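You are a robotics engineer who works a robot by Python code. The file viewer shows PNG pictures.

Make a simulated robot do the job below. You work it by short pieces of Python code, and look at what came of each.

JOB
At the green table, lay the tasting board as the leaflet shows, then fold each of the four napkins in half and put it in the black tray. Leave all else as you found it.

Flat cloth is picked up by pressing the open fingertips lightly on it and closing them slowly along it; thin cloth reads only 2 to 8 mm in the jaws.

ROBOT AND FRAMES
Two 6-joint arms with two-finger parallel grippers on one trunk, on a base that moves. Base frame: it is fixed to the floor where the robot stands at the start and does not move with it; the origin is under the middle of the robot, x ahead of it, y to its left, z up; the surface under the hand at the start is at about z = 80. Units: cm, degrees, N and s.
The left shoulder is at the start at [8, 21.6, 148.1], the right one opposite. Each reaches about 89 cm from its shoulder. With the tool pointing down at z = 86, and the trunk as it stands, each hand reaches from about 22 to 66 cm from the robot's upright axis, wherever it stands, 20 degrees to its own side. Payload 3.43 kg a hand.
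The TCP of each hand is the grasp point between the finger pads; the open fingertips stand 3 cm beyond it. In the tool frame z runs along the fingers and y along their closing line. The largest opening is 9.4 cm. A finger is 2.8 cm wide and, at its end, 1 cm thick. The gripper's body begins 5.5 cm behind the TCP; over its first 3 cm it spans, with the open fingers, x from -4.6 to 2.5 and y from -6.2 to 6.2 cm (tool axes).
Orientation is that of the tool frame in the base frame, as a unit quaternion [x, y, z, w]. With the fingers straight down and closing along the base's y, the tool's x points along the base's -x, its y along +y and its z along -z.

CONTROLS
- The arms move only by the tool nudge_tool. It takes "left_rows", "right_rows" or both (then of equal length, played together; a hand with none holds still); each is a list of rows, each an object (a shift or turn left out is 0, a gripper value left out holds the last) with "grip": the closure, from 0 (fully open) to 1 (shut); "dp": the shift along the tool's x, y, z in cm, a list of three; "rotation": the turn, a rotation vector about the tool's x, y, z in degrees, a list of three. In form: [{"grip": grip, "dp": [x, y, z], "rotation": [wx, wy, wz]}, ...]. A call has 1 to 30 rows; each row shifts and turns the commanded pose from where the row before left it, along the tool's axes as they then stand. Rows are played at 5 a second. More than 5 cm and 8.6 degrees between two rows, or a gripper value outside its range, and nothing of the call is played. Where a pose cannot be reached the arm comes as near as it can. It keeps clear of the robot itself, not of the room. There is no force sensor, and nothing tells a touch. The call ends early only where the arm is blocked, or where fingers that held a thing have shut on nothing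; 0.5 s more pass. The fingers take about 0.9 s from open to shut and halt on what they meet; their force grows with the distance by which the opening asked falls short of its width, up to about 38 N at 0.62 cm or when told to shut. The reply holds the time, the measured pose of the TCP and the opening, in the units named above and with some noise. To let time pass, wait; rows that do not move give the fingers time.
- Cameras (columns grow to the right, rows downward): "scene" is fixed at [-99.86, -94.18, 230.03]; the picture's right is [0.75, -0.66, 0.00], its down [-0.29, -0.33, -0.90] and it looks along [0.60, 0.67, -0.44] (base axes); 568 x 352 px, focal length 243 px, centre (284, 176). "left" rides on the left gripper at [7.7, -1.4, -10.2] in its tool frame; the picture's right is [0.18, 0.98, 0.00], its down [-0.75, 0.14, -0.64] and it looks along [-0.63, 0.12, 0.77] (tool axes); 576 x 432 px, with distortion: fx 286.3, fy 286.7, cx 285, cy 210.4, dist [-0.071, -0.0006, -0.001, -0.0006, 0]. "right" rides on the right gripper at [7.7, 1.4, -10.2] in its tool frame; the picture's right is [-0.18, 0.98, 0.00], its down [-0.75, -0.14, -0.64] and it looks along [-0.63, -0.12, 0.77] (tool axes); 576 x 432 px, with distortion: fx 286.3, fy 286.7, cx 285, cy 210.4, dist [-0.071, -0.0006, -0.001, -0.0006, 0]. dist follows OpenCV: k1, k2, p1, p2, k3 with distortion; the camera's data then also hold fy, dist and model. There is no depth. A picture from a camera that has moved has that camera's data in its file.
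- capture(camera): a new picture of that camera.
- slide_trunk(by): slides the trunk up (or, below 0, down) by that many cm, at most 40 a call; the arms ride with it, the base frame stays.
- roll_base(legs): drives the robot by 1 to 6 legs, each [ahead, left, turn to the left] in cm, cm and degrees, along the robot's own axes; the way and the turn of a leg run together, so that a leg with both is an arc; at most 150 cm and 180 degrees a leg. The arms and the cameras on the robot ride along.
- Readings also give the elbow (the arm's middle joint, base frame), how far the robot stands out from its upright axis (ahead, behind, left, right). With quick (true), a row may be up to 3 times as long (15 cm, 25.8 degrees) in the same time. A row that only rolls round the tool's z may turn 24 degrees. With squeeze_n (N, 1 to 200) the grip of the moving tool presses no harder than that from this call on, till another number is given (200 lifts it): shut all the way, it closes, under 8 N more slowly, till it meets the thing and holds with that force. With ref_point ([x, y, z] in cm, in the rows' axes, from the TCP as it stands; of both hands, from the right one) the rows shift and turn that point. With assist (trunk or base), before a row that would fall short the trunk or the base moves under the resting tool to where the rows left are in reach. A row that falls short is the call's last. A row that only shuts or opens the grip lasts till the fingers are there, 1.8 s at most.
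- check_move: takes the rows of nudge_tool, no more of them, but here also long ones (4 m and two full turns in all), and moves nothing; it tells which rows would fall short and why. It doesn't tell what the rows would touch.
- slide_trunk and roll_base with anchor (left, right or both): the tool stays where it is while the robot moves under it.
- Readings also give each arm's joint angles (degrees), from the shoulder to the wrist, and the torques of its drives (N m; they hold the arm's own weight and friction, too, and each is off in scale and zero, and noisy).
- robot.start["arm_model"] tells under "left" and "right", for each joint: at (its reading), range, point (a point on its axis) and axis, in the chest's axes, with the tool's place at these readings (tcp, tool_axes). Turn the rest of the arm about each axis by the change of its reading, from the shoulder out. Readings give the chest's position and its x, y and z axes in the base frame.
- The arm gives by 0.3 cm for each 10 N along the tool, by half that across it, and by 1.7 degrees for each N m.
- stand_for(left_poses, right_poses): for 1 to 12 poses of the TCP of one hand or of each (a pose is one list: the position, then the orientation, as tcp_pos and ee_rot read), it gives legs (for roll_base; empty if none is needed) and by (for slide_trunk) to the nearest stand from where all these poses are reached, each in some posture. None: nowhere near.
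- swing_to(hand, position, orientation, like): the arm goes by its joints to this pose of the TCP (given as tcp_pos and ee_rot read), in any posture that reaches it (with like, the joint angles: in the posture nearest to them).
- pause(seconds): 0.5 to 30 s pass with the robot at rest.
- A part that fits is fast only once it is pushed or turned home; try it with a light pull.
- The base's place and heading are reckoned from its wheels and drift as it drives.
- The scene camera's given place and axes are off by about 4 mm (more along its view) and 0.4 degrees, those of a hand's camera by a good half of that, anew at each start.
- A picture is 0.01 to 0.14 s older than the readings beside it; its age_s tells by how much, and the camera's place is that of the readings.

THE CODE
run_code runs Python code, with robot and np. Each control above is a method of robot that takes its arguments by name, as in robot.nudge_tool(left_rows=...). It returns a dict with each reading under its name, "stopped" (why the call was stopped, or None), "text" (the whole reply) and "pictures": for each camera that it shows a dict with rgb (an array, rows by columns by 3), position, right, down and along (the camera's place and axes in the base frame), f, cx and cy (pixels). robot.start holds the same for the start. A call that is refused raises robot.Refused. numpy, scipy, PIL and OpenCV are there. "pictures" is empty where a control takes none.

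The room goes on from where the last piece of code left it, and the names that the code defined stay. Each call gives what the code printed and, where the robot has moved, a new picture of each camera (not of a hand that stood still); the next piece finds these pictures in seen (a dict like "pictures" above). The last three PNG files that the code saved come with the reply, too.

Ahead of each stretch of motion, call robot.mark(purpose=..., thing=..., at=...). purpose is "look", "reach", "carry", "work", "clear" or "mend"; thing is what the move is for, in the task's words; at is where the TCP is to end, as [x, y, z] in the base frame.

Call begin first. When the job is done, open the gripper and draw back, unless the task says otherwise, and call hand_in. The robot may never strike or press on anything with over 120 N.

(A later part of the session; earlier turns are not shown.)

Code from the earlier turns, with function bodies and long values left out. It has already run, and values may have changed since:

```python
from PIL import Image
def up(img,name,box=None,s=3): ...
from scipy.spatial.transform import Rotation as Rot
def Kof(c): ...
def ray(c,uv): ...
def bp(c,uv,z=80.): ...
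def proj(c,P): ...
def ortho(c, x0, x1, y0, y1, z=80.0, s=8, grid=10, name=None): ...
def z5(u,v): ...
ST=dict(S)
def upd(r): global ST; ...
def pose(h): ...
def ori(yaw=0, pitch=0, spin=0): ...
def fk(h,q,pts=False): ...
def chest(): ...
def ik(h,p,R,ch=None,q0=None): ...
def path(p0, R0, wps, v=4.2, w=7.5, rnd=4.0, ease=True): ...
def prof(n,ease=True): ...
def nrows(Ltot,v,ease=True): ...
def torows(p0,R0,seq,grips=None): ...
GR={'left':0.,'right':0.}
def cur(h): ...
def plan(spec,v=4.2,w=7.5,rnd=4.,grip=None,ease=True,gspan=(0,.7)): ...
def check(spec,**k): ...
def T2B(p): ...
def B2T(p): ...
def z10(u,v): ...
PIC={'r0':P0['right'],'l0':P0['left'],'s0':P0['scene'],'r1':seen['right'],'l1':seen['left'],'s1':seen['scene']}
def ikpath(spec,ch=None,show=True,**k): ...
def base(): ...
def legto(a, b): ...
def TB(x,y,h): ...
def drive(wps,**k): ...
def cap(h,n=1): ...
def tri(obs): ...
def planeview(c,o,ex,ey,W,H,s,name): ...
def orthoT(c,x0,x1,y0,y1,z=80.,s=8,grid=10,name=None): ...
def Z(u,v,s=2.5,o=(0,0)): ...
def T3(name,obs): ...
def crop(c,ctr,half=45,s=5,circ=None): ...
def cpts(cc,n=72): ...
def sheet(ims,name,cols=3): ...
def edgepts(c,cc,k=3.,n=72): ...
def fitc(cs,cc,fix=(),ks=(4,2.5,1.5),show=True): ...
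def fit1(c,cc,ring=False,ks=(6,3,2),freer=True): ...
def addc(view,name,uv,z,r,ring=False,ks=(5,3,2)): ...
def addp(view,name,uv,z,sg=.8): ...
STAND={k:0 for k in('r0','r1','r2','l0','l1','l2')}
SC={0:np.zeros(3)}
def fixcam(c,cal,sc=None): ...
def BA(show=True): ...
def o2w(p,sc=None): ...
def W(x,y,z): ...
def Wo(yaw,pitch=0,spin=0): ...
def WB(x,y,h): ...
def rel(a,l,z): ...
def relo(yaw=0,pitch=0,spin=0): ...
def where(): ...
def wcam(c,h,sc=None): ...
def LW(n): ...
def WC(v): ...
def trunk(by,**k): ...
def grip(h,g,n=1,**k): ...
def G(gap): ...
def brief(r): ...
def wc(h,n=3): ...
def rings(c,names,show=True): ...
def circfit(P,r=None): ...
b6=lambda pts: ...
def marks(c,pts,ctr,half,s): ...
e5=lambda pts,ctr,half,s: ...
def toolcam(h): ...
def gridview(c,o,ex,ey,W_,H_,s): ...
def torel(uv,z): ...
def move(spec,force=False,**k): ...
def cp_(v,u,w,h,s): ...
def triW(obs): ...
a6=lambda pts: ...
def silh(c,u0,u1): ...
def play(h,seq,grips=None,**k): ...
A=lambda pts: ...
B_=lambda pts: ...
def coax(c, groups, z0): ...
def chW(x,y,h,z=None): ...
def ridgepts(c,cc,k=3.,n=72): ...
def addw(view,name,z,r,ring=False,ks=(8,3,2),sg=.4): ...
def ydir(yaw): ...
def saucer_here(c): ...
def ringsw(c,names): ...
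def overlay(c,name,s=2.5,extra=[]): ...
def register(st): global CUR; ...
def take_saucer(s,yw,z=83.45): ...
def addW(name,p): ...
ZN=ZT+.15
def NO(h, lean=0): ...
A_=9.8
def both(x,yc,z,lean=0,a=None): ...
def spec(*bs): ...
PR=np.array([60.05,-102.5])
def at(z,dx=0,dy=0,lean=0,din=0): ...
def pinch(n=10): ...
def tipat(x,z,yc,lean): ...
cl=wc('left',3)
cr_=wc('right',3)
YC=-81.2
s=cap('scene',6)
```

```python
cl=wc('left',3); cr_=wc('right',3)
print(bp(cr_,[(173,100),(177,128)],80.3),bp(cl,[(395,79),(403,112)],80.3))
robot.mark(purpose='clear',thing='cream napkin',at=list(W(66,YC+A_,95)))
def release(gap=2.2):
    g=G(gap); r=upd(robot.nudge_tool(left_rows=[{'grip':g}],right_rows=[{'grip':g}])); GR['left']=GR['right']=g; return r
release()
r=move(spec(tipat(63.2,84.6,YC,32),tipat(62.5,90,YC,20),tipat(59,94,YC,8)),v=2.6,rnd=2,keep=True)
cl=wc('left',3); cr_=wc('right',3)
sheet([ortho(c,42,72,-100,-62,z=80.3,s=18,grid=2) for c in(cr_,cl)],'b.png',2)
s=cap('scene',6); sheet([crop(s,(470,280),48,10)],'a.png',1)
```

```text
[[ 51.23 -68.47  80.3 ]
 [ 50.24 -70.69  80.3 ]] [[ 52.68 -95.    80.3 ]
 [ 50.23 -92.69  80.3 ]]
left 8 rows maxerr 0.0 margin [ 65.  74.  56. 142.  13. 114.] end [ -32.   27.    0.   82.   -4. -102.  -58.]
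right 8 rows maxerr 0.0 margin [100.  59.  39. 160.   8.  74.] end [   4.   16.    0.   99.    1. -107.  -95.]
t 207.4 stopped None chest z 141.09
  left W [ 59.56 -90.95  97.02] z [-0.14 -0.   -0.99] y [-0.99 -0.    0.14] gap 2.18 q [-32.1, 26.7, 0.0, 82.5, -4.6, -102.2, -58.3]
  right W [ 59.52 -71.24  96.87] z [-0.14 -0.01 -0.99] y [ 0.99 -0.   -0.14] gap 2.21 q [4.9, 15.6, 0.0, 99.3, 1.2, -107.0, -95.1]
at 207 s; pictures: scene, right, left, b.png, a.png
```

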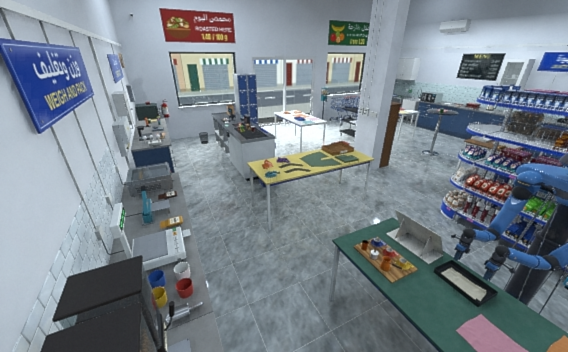

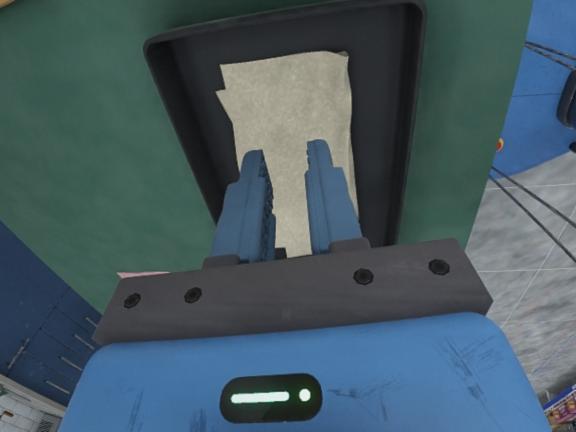

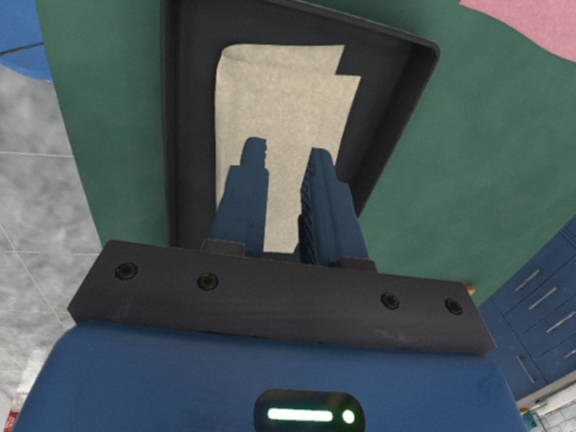

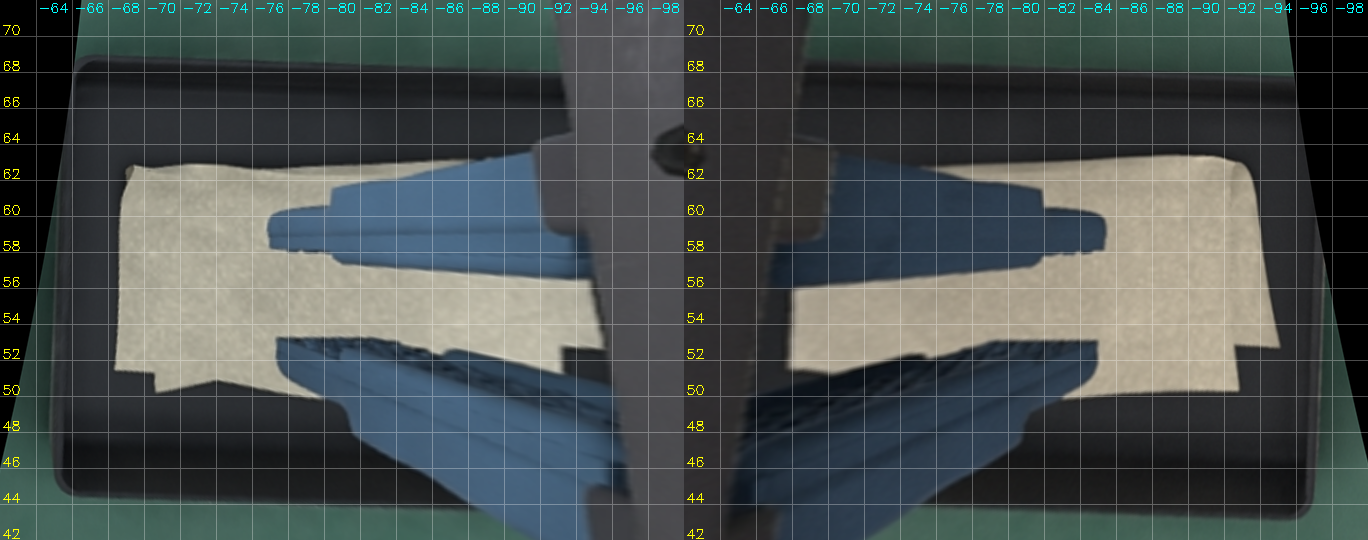

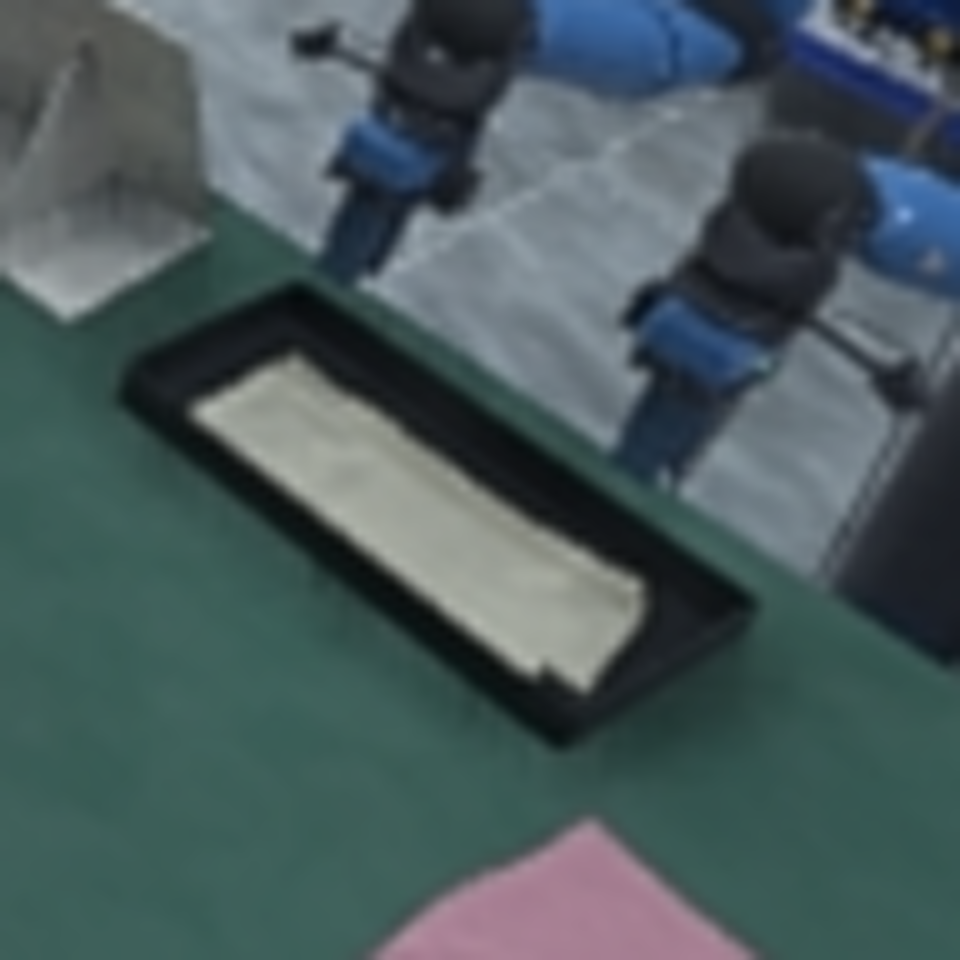

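```python
PIC['l33']=cap('left',10); PIC['r33']=cap('right',10); STAND.update(l33=7,r33=7)
def boost(a,lo=90,hi=220): return np.clip((a.astype(float)-lo)*255/(hi-lo),0,255).astype('u1')
Image.fromarray(boost(crop(PIC['r33'],(288,110),80,7),70,190)).save('a.png')
Image.fromarray(boost(crop(PIC['l33'],(288,110),80,7),70,210)).save('b.png')
```

```text
at 207 s; pictures: a.png, b.png
```

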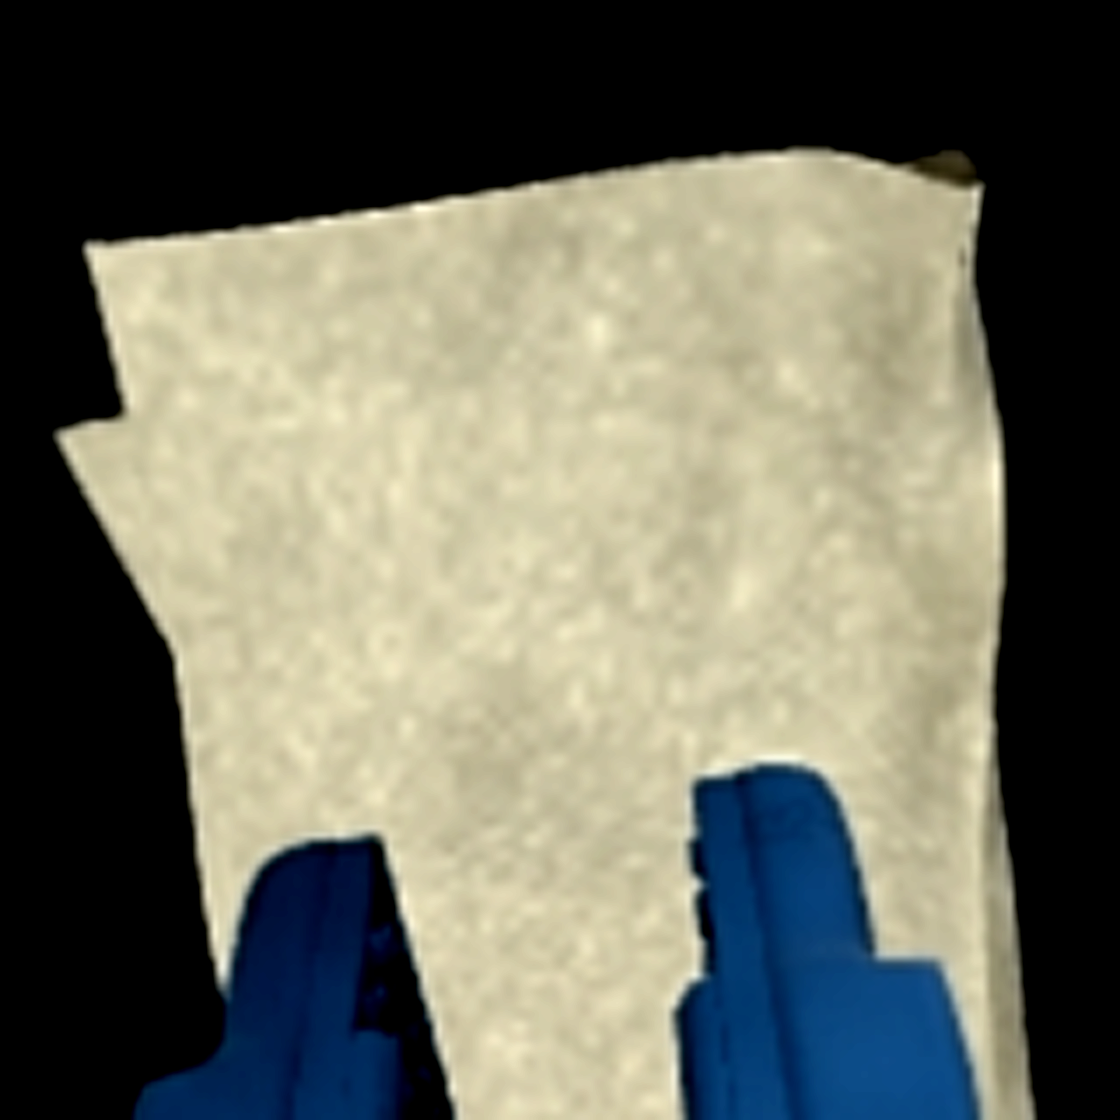

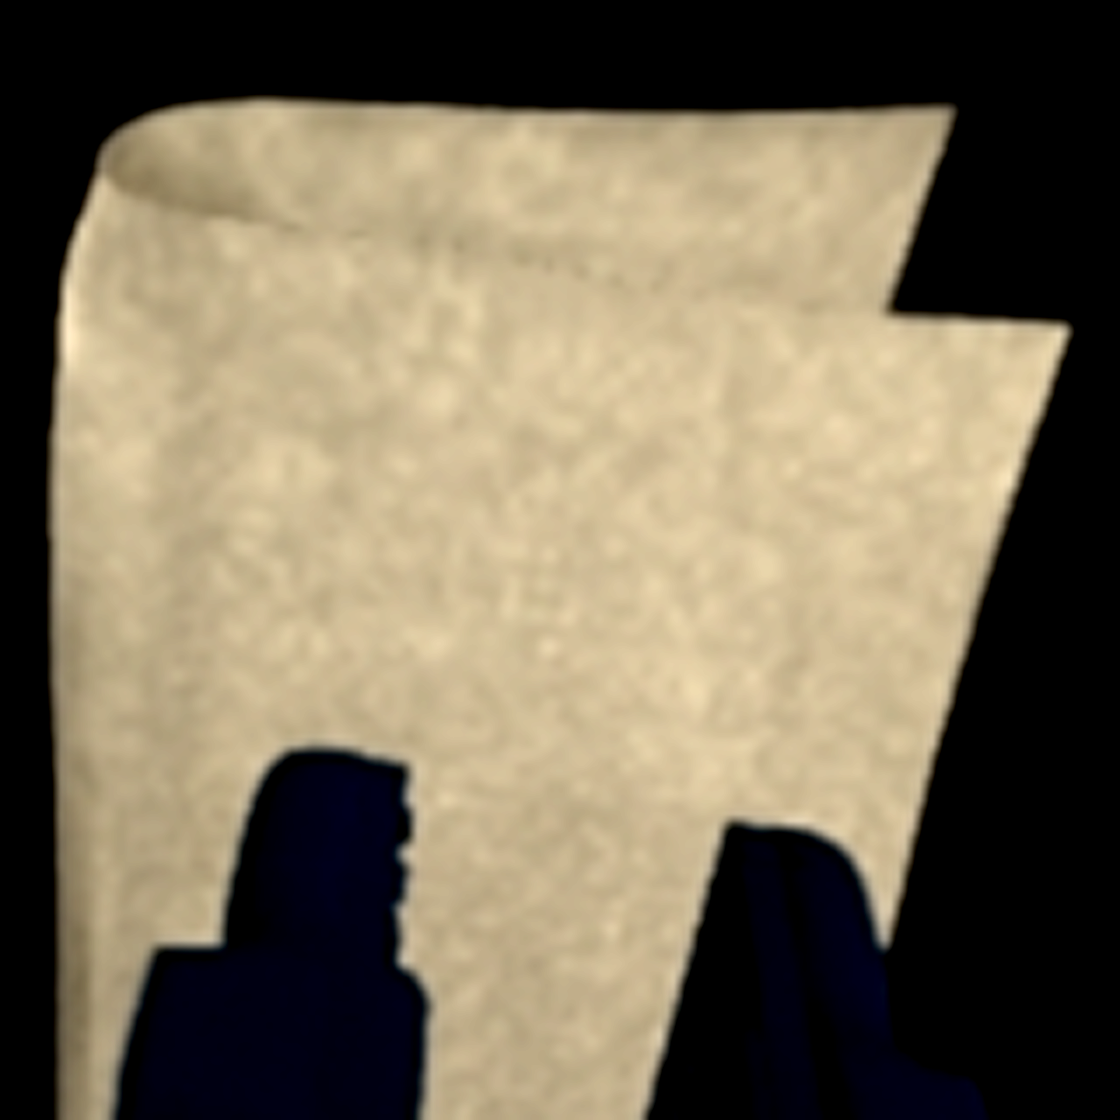

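```python
QL=np.array([53.6,-89.6]); QR=np.array([53.3,-72.3])
def slidepose(z,th,piv=np.array([66.6,-77.2])):
    R2=Rot.from_euler('z',th,degrees=True); o={}
    for h,q,sp_ in(('left',QL,-90),('right',QR,90)):
        p=R2.apply([*(q-piv),0])[:2]+piv; o[h]=(W(*p,z),Wo(180+th,0,sp_))
    return o
robot.mark(purpose='mend',thing='cream napkin: square the fold',at=list(W(*QR,83.6)))
r=move(spec(slidepose(87,0),slidepose(83.55,0)),v=2.6,rnd=2,keep=True,grip={'left':.97,'right':.97})
print(ST['left_joint torques'],ST['right_joint torques'])
```

```text
left 8 rows maxerr 1.08 margin [ 75.  70.  10. 160.  14. 111.] end [-28.  52.   0.  12.  -0. -62. -61.]
right 8 rows maxerr 0.0 margin [103.  82.  50. 163.   9.  77.] end [  3.  30.   0.  52.   0. -83. -93.]
Traceback (most recent call last):
  File "code91", line 9, in <module>
    r=move(spec(slidepose(87,0),slidepose(83.55,0)),v=2.6,rnd=2,keep=True,grip={'left':.97,'right':.97})
  File "code34", line 4, in move
    if not ikpath(spec,**pk) and not force: raise Exception('not reachable')
                                            ^^^^^^^^^^^^^^^^^^^^^^^^^^^^^^^^
Exception: not reachable
at 207 s; pictures: none, as the robot has not moved
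```

```python
QL=np.array([53.4,-89.6]); QR=np.array([53.0,-72.3])
def slidepose(z,th,piv=np.array([66.6,-77.2])):
    R2=Rot.from_euler('z',th,degrees=True); o={}
    for h,q,sp_ in(('left',QL,-90),('right',QR,90)):
        p=R2.apply([*(q-piv),0])[:2]+piv; o[h]=(W(*p,z),Wo(180+th,10,sp_))
    return o
r=move(spec(slidepose(87,0),slidepose(83.65,0)),v=2.6,rnd=2,keep=True,grip={'left':.97,'right':.97})
print(ST['left_joint torques'],ST['right_joint torques'])
```

```text
left 8 rows maxerr 0.0 margin [ 75.  82.  29. 158.  15. 113.] end [-30.  42.   0.  31.  -6. -65. -57.]
right 8 rows maxerr 0.0 margin [103.  82.  50. 163.  10.  77.] end [  3.  24.   0.  63.   1. -77. -94.]
t 210.2 stopped None chest z 141.09
  left W [ 53.5  -89.57  83.73] z [-0.18 -0.   -0.98] y [-0.98  0.01  0.18] gap 0.32 q [-30.3, 41.4, 0.0, 32.4, -5.8, -65.2, -57.2]
  right W [ 53.04 -72.22  83.72] z [-0.17 -0.   -0.98] y [ 0.98 -0.   -0.17] gap 0.42 q [3.0, 23.5, 0.0, 63.4, 0.8, -76.9, -93.8]
[0.16, 18.03, 0.04, 5.87, -0.04, -0.02, 0.0] [-0.75, 12.13, -0.42, 5.92, 0.14, -0.03, -0.04]
at 210 s; pictures: scene, right, left
```

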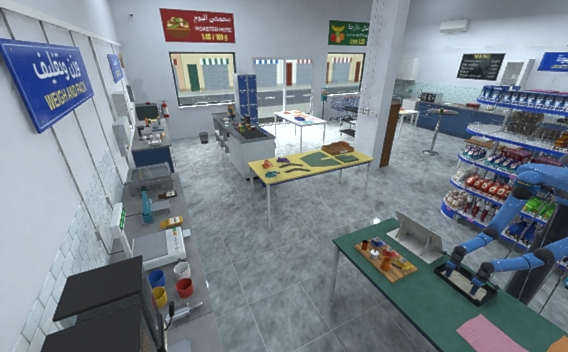

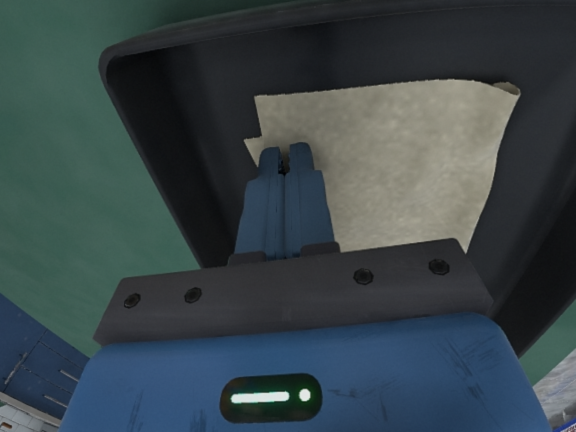

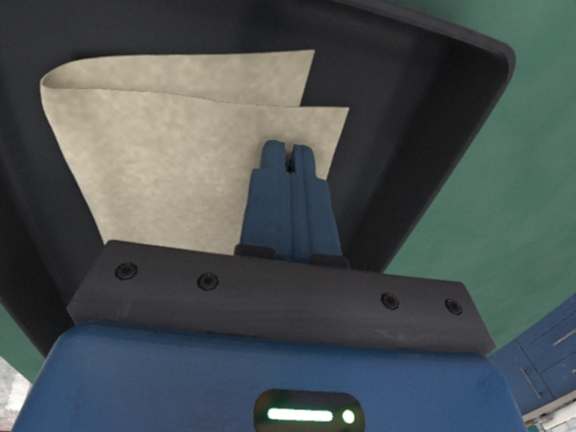

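```python
def corners_now():
    cl=wc('left',3); cr_=wc('right',3)
    sheet([ortho(cr_,46,66,-80,-64,z=80.4,s=36,grid=1),ortho(cl,46,66,-99,-83,z=80.4,s=36,grid=1)],'b.png',2); return cl,cr_
cl,cr_=corners_now(); im0=np.array(Image.open('b.png')); Image.fromarray(im0).save('a.png')
r=move(spec(slidepose(83.62,3.0)),v=.3,keep=True,ease=False)
print(ST['left_joint torques'],ST['right_joint torques'])
cl,cr_=corners_now()
```

```text
left 5 rows maxerr 0.0 margin [ 77.  82.  30. 158.  47. 115.] end [-30.  39.   0.  37.  -6. -68. -54.]
right 5 rows maxerr 0.0 margin [104.  90.  60. 163.  38.  76.] end [  2.  24.   0.  62.   1. -76. -96.]
t 211.4 stopped None chest z 141.1
  left W [ 54.17 -90.23  83.73] z [-0.18 -0.01 -0.98] y [-0.98 -0.05  0.18] gap 0.29 q [-30.2, 38.3, 0.0, 38.1, -6.2, -68.1, -54.1]
  right W [ 52.82 -72.88  83.72] z [-0.17 -0.01 -0.98] y [ 0.98  0.05 -0.17] gap 0.42 q [2.4, 23.8, 0.0, 62.8, 1.2, -76.6, -96.3]
[0.55, 16.7, -0.07, 5.35, -0.05, -0.18, 0.0] [-0.99, 12.2, -0.37, 6.03, 0.27, 0.08, -0.08]
at 211 s; pictures: scene, right, left, a.png, b.png
```

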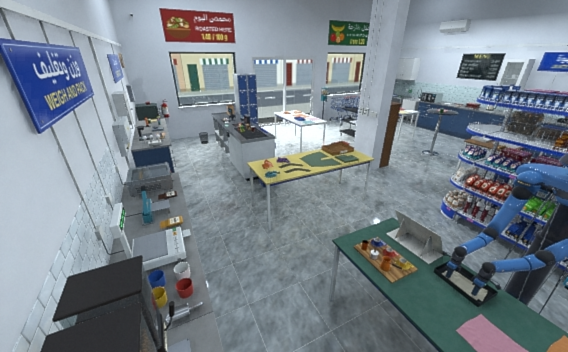

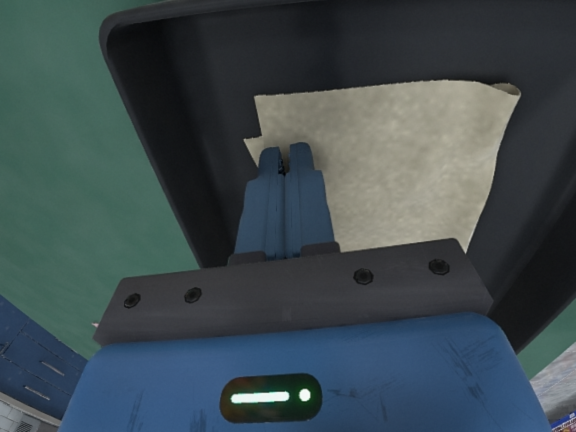

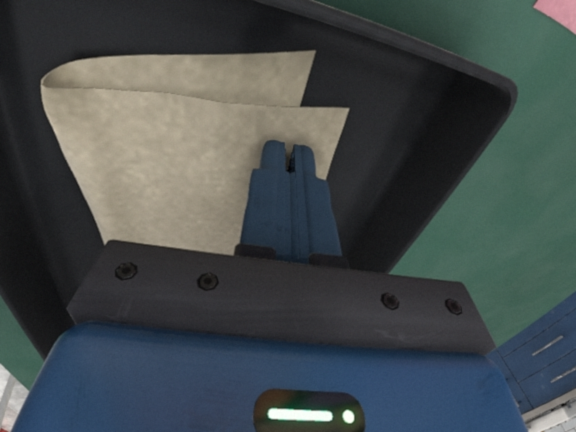

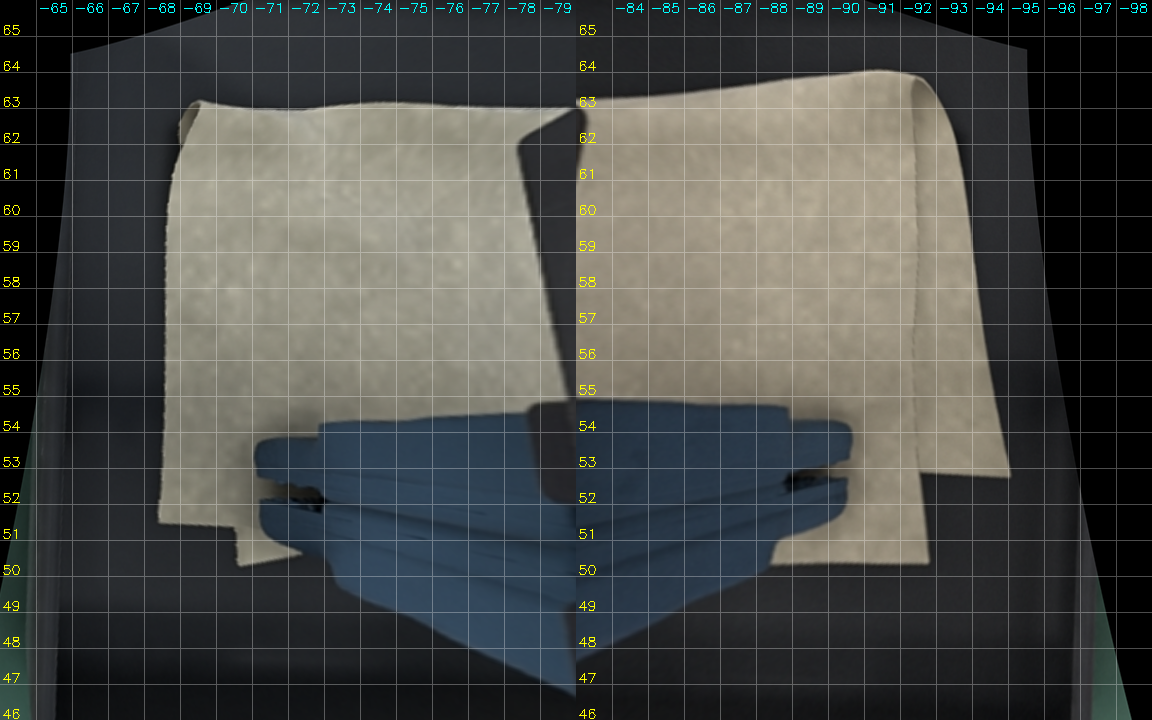

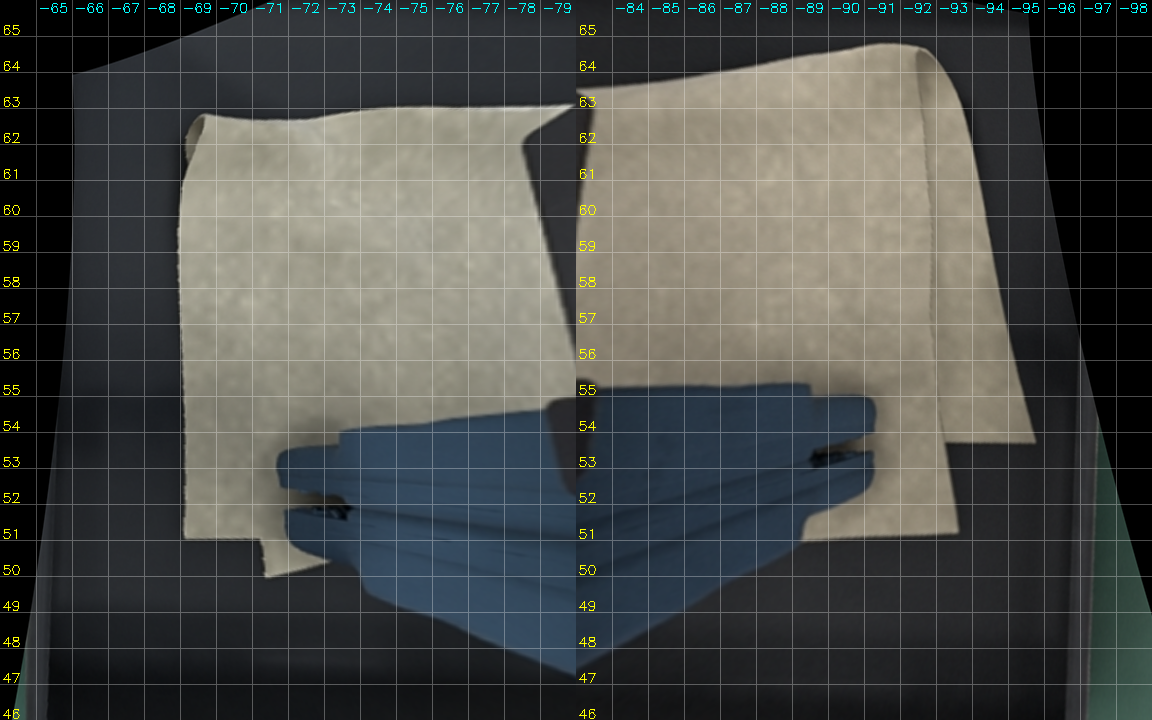

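```python
def turnboth(cur_,th,piv,d=(0,0),dz=0):
    R2=Rot.from_euler('z',th,degrees=True); o={}
    for h,(p,R) in cur_.items():
        w=o2w(p); q=R2.apply([*(w[:2]-piv),0])[:2]+piv+d; o[h]=(W(*q,w[2]+dz),R2*R)
    return o
c0=slidepose(83.62,3.0); c1=turnboth(c0,-9.5,np.array([57.3,-82]),(0.2,.3))
r=move(spec(c1),v=.5,keep=True)
up_=turnboth(c1,0,np.zeros(2),dz=2.5)
r=move({'left':[up_['left'],(W(50.3,-91.4,85.5),Wo(180,25,-90))],'right':[up_['right'],(W(56,-73,90),Wo(180,10,90))]},v=1.6,rnd=1,keep=True)
cl,cr_=corners_now()
```

```text
left 5 rows maxerr 0.0 margin [ 77.  80.  25. 158.  48. 108.] end [-30.  44.   0.  27.  -5. -62. -64.]
right 5 rows maxerr 0.0 margin [104.  87.  61. 163.  37.  77.] end [  3.  21.   0.  67.  -1. -78. -87.]
t 212.8 stopped None chest z 141.1
  left W [ 53.02 -89.25  83.72] z [-0.18  0.02 -0.98] y [-0.98  0.12  0.18] gap 0.32 q [-30.0, 43.4, 0.0, 28.4, -4.9, -62.9, -64.1]
  right W [ 54.51 -72.08  83.72] z [-0.18  0.02 -0.98] y [ 0.98 -0.12 -0.18] gap 0.38 q [2.8, 20.4, 0.0, 68.0, -0.4, -78.2, -86.8]
left 7 rows maxerr 0.0 margin [ 77.  81.  28. 150.  46. 107.] end [-30.  33.   0.  48. -14. -60. -55.]
right 7 rows maxerr 0.0 margin [104.  84.  63. 163.  24.  79.] end [  2.  18.   0.  84.   1. -91. -93.]
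t 214.6 stopped None chest z 141.09
  left W [ 50.35 -91.34  85.56] z [-0.43  0.   -0.9 ] y [-0.9   0.    0.43] gap 0.32 q [-29.7, 32.7, 0.0, 48.7, -14.3, -60.0, -54.8]
  right W [ 56.11 -72.86  89.83] z [-0.17 -0.01 -0.99] y [ 0.99 -0.   -0.17] gap 0.42 q [2.5, 17.3, 0.0, 83.7, 0.9, -91.1, -93.1]
at 215 s; pictures: scene, right, left, b.png
```

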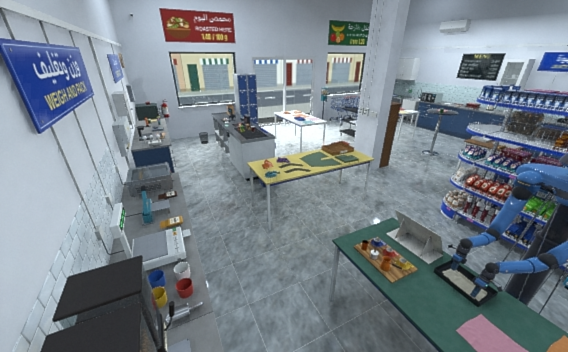

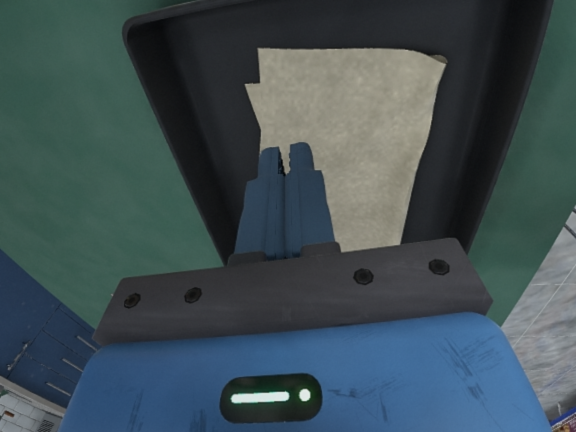

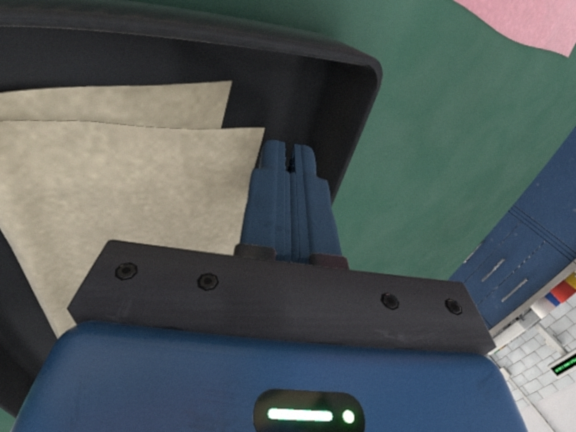

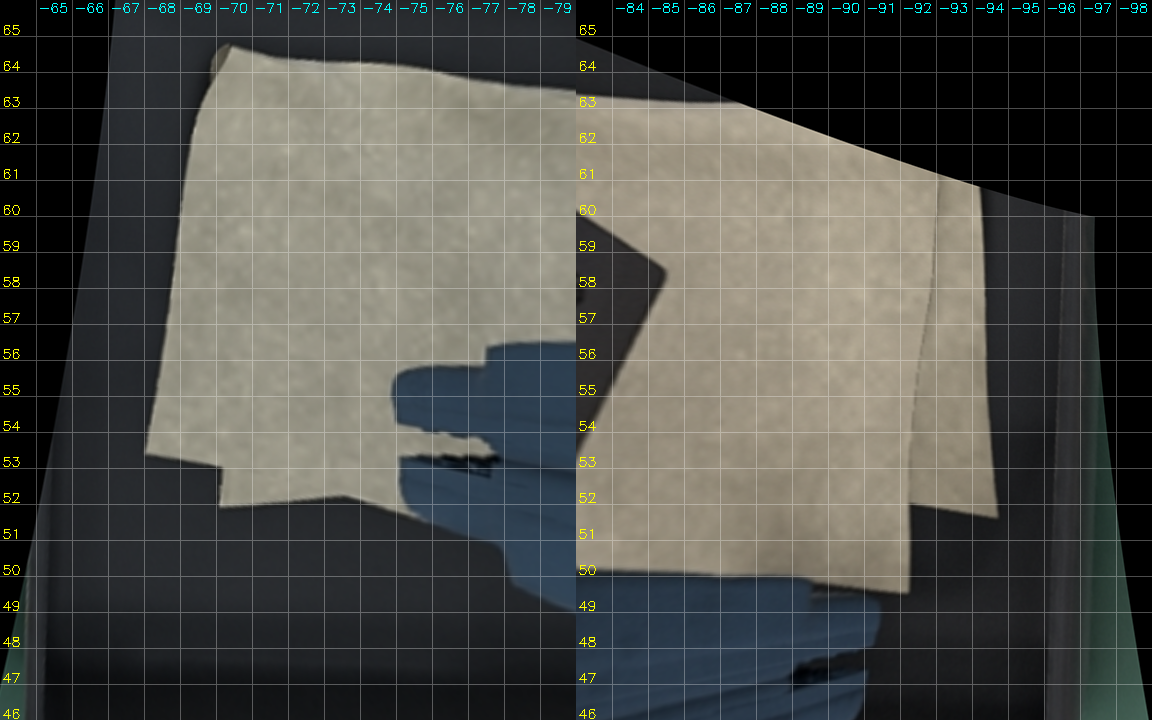

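```python
r=move({'left':[(W(50.55,-91.6,83.42),Wo(180,25,-90))]},v=1.1,keep=True); print(ST['left_joint torques'])
r=move({'left':[(W(51.25,-92.6,83.42),Wo(183,25,-90))]},v=.3,keep=True,ease=False); print(ST['left_joint torques'])
cl,cr_=corners_now()
```

```text
left 2 rows maxerr 0.0 margin [ 77.  90.  40. 149.  57. 118.] end [-30.  34.   0.  42. -15. -55. -53.]
t 215.5 stopped None chest z 141.11
  left W [ 50.65 -91.5   83.71] z [-0.43  0.   -0.9 ] y [-0.9   0.    0.43] gap 0.26 q [-29.7, 33.4, 0.0, 43.7, -15.0, -55.8, -53.5]
  right W [ 56.14 -72.88  89.89] z [-0.17 -0.   -0.98] y [ 0.98 -0.   -0.17] gap 0.42 q [2.5, 17.4, 0.0, 83.6, 0.9, -91.1, -93.1]
[-0.46, 14.78, 0.01, 4.21, 0.08, -0.22, 0.07]
left 5 rows maxerr 0.0 margin [ 77.  90.  40. 148.  57. 119.] end [-29.  32.   0.  46. -16. -58. -51.]
t 216.9 stopped None chest z 141.09
  left W [ 51.25 -92.41  83.71] z [-0.42 -0.02 -0.91] y [-0.9  -0.04  0.42] gap 0.29 q [-29.5, 31.3, 0.0, 47.5, -15.7, -58.3, -51.1]
  right W [ 56.1  -72.86  89.85] z [-0.17 -0.01 -0.99] y [ 0.99 -0.   -0.17] gap 0.42 q [2.5, 17.4, 0.0, 83.6, 0.9, -91.1, -93.1]
[0.33, 13.85, -0.21, 5.01, -0.14, -0.3, 0.01]
at 217 s; pictures: scene, left, b.png
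```

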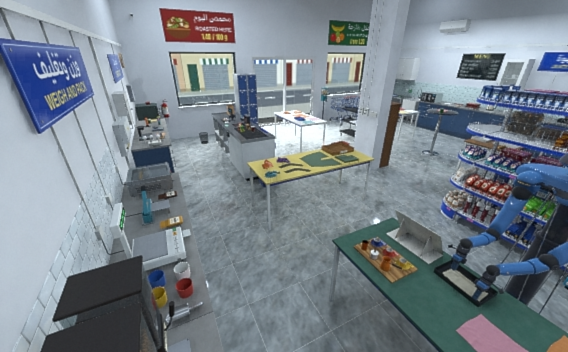

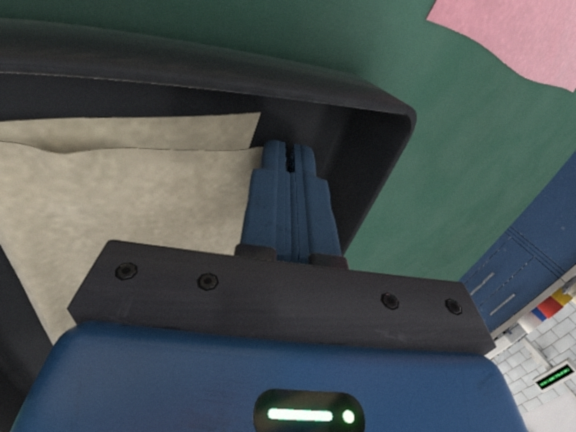

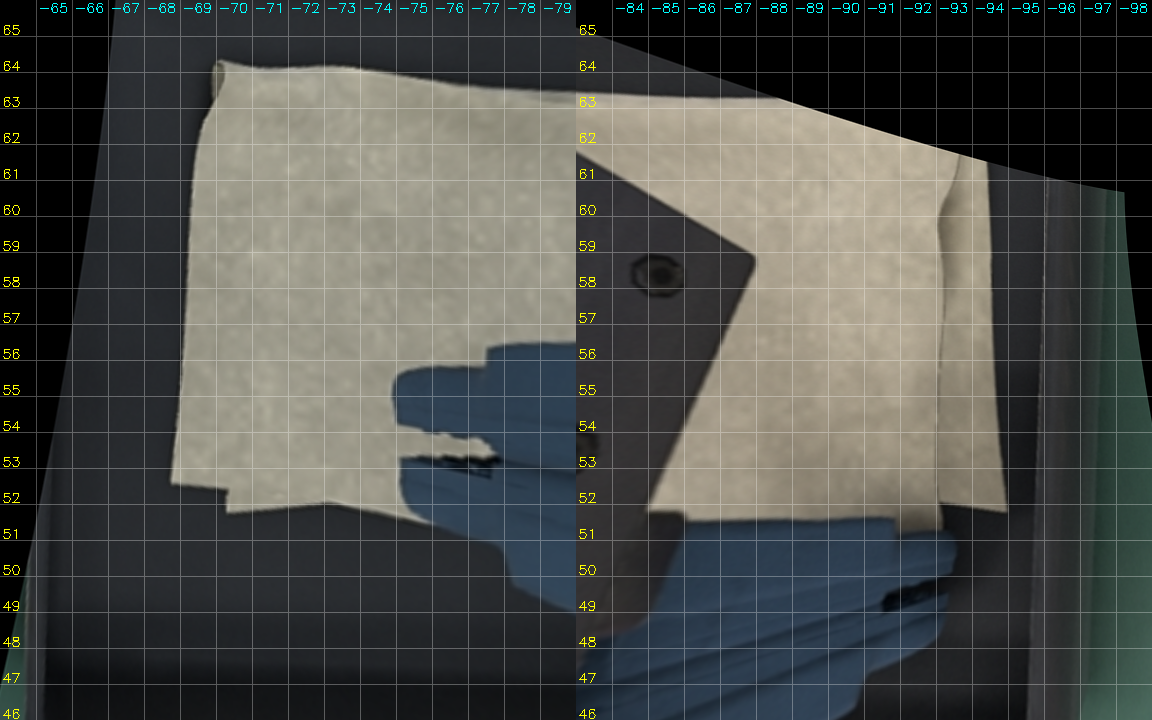

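```python
r=move({'left':[(W(51.95,-93.9,83.47),Wo(186,25,-90))]},v=.35,keep=True,ease=False)
robot.mark(purpose='clear',thing='cream napkin',at=list(W(59,-91,95)))
r=move({'left':[(W(52.2,-93.7,87),Wo(184,22,-90)),both(58,-81.3,95,8)['left']],'right':[both(58,-81.3,95,8)['right']]},v=3,rnd=2,keep=True,grip={'left':G(5.2),'right':G(5.2)},gspan=(.35,.9))
cl,cr_=corners_now()
```

```text
left 7 rows maxerr 0.0 margin [ 78.  93.  45. 147.  55. 121.] end [-29.  29.   0.  51. -17. -60. -48.]
t 218.2 stopped None chest z 141.09
  left W [ 51.9  -93.74  83.71] z [-0.43 -0.04 -0.9 ] y [-0.9  -0.09  0.43] gap 0.29 q [-29.1, 28.6, 0.0, 52.0, -16.7, -60.2, -48.6]
  right W [ 56.1  -72.86  89.85] z [-0.17 -0.01 -0.99] y [ 0.99 -0.   -0.17] gap 0.42 q [2.5, 17.4, 0.0, 83.6, 0.9, -91.1, -93.1]
left 7 rows maxerr 0.0 margin [ 76.  93.  52. 149.  17. 113.] end [-31.  28.   0.  76.  -4. -98. -59.]
right 7 rows maxerr 0.0 margin [103.  83.  53. 163.  12.  77.] end [   4.   17.    0.   94.    1. -103.  -95.]
t 220.1 stopped None chest z 141.09
  left W [ 58.18 -91.03  95.05] z [-0.14  0.   -0.99] y [-0.99  0.    0.14] gap 5.25 q [-31.2, 28.0, 0.0, 76.8, -4.4, -97.7, -59.1]
  right W [ 58.13 -71.37  94.76] z [-0.14 -0.01 -0.99] y [ 0.99 -0.   -0.14] gap 5.25 q [4.5, 16.6, 0.0, 93.9, 1.0, -102.4, -94.9]
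at 220 s; pictures: scene, right, left, b.png
```

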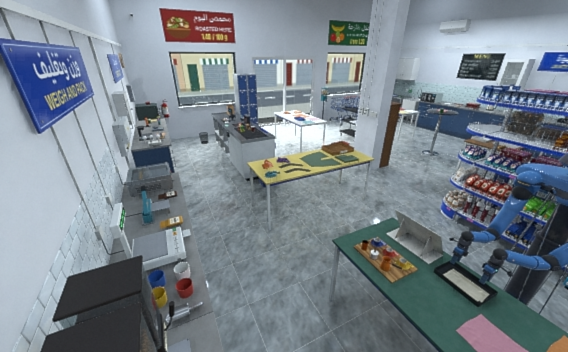

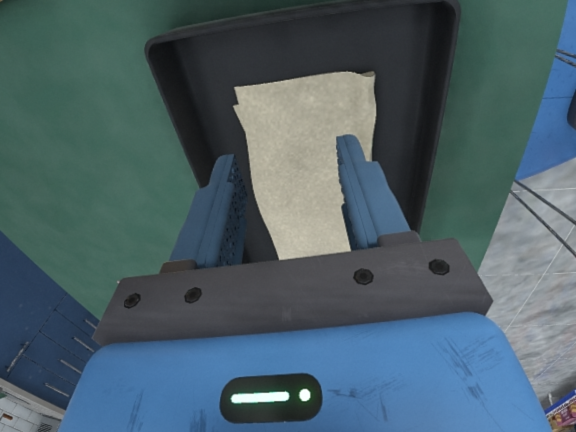

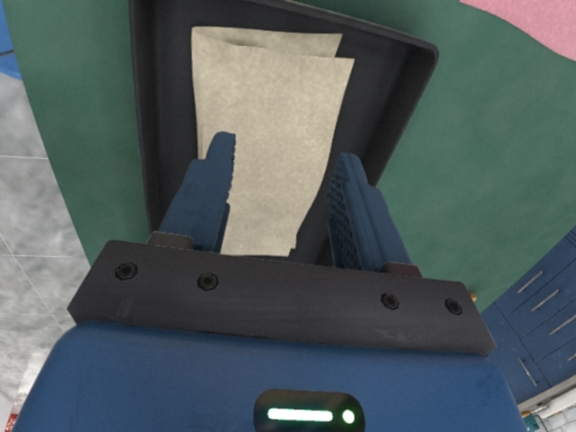

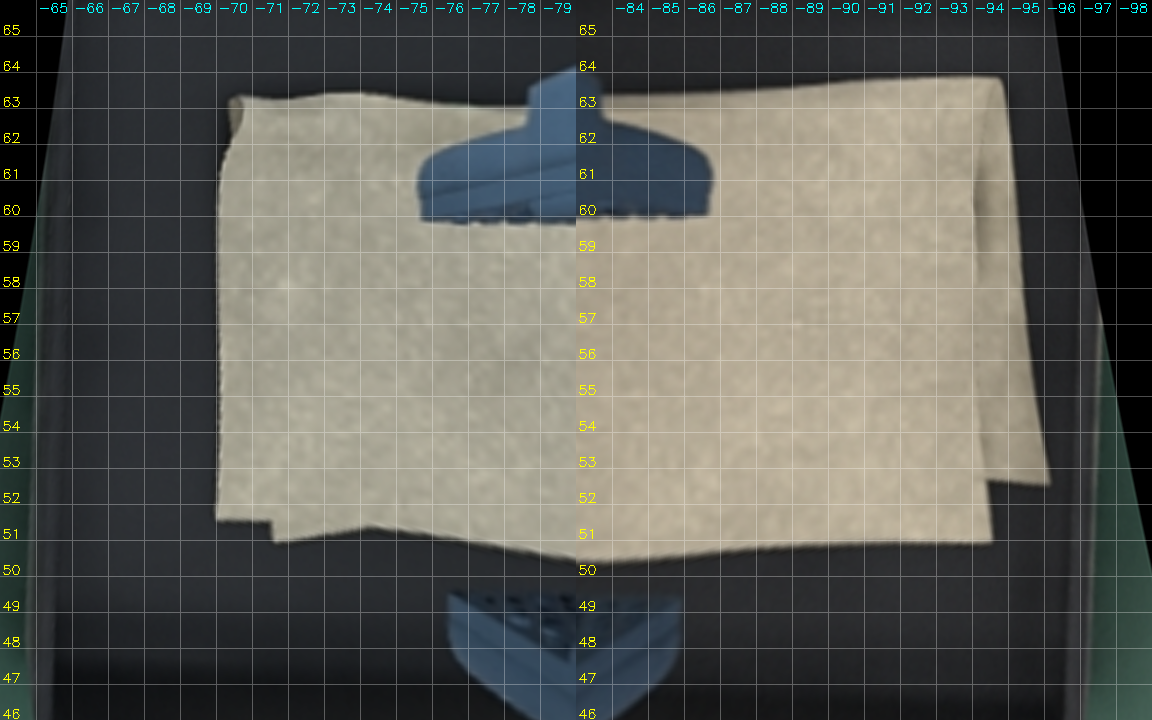

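```python
PIC['l34']=cap('left',3); PIC['r34']=cap('right',3); STAND.update(l34=7,r34=7)
robot.mark(purpose='reach',thing='orange napkin',at=list(W(60,-132.7,83)))
r=drive([WB(112,-136,180)]); where()
PIC['l35']=cap('left',3); PIC['r35']=cap('right',3); STAND.update(l35=8,r35=8); SC[8]=SC[7].copy()
sheet([ortho(WC(v),10,80,-165,-95,z=ZN,s=10,grid=5) for v in('r35','l35')],'a.png',2)
```

```text
legs [[ 1.2 38.9  0.8]]
t 223.1 stopped None chest z 141.09
  left W [  56.59 -131.6    95.01] z [-0.14 -0.   -0.99] y [-0.99 -0.01  0.14] gap 5.25 q [-31.1, 28.1, 0.0, 76.6, -4.4, -97.6, -59.1]
  right W [  56.27 -111.93   94.86] z [-0.14 -0.01 -0.99] y [ 0.99  0.02 -0.14] gap 5.25 q [4.5, 16.7, 0.0, 94.0, 1.0, -102.5, -94.9]
aim [ 132.5 -156.9  170.4] got [ 132.39 -157.69  170.53] T [ 124.79 -134.84] 185.83202629883849
base W [ 112.03 -136.8 ] 180.1 L [  56.59 -131.6    95.01] R [  56.27 -111.93   94.86]
at 223 s; pictures: scene, right, left, a.png
```

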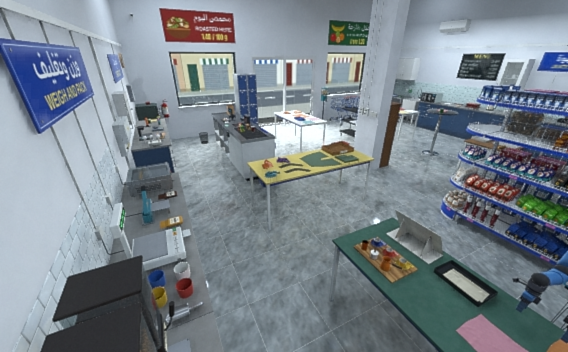

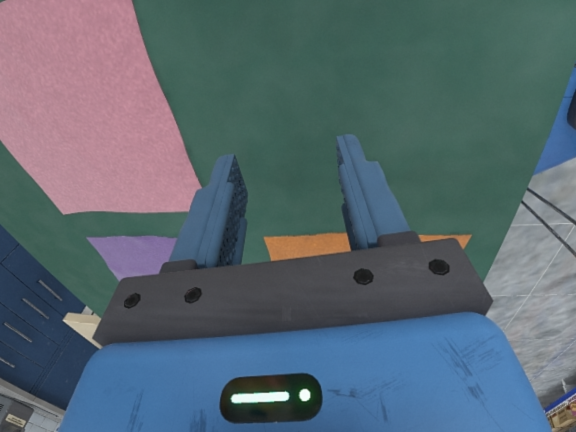

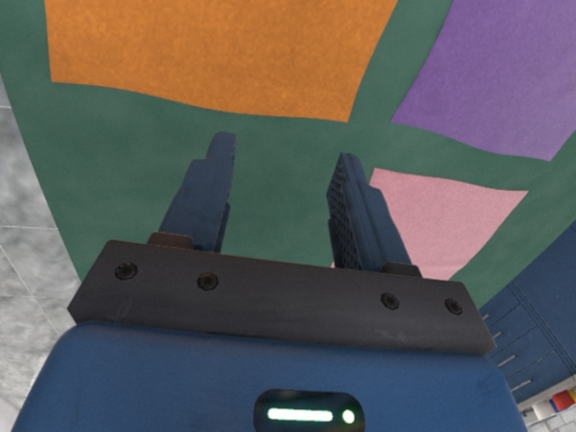

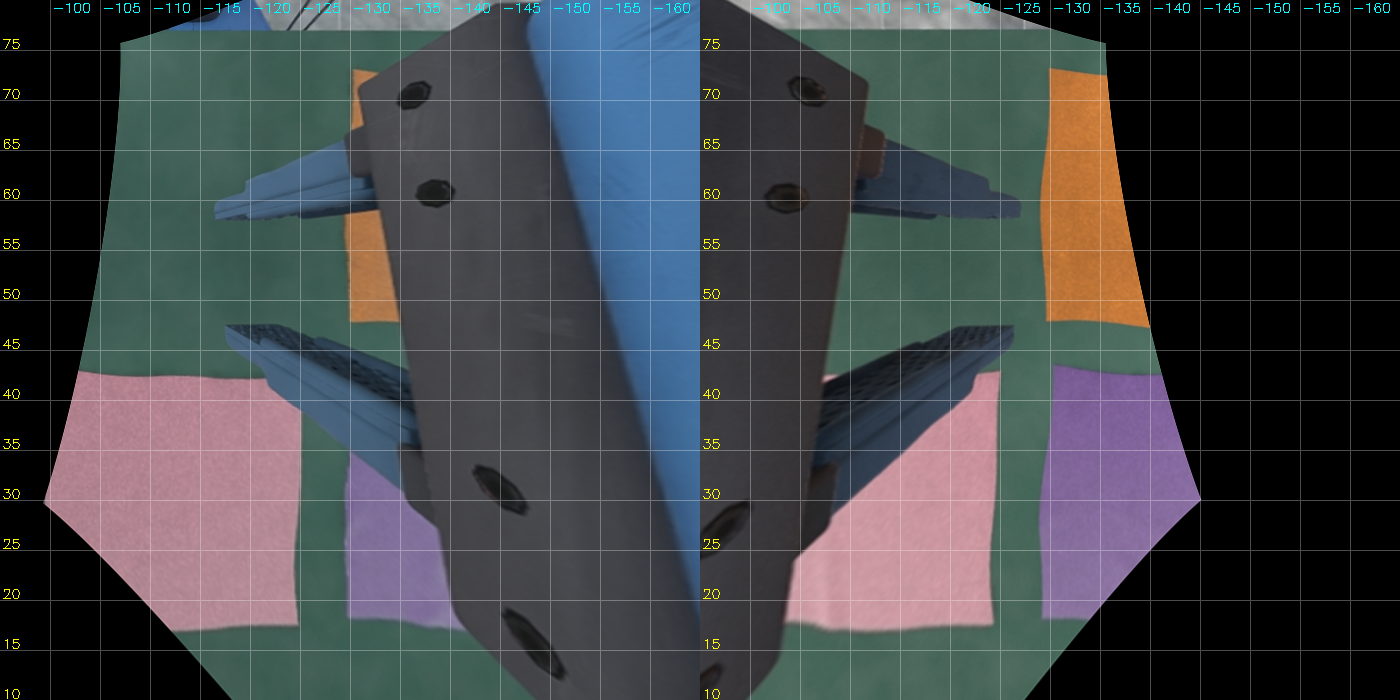

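```python
r=move(spec(both(59.5,-140,92,2),both(59.8,-142.2,87.5)),v=4.2,rnd=3,keep=True)
def napview(x0,y0,name='a.png',z=None):
    global cl,cr_
    cl=wc('left',4); cr_=wc('right',4)
    sheet([ortho(cr_,x0-15,x0+15,y0-2,y0+16,z=z or ZN,s=30,grid=1),ortho(cl,x0-15,x0+15,y0-16,y0+2,z=z or ZN,s=30,grid=1)],name,2)
napview(60,-142)
```

```text
left 8 rows maxerr 0.0 margin [ 77.  81.  57. 160.  11.  90.] end [ -8.  15.   0.  84.  -0. -98. -82.]
right 8 rows maxerr 0.0 margin [ 86.  82.  53. 163.  11.  79.] end [-21.  19.   0.  77.   0. -96. -69.]
t 225.2 stopped None chest z 141.1
  left W [  59.75 -151.85   87.46] z [-0. -0. -1.] y [-1.  0.  0.] gap 5.25 q [-8.3, 14.7, 0.0, 83.8, 0.0, -98.2, -81.8]
  right W [  59.76 -132.33   87.51] z [-0.  0. -1.] y [ 1.  0. -0.] gap 5.25 q [-21.2, 19.3, 0.0, 77.2, -0.1, -96.3, -68.7]
at 225 s; pictures: scene, right, left, a.png
```

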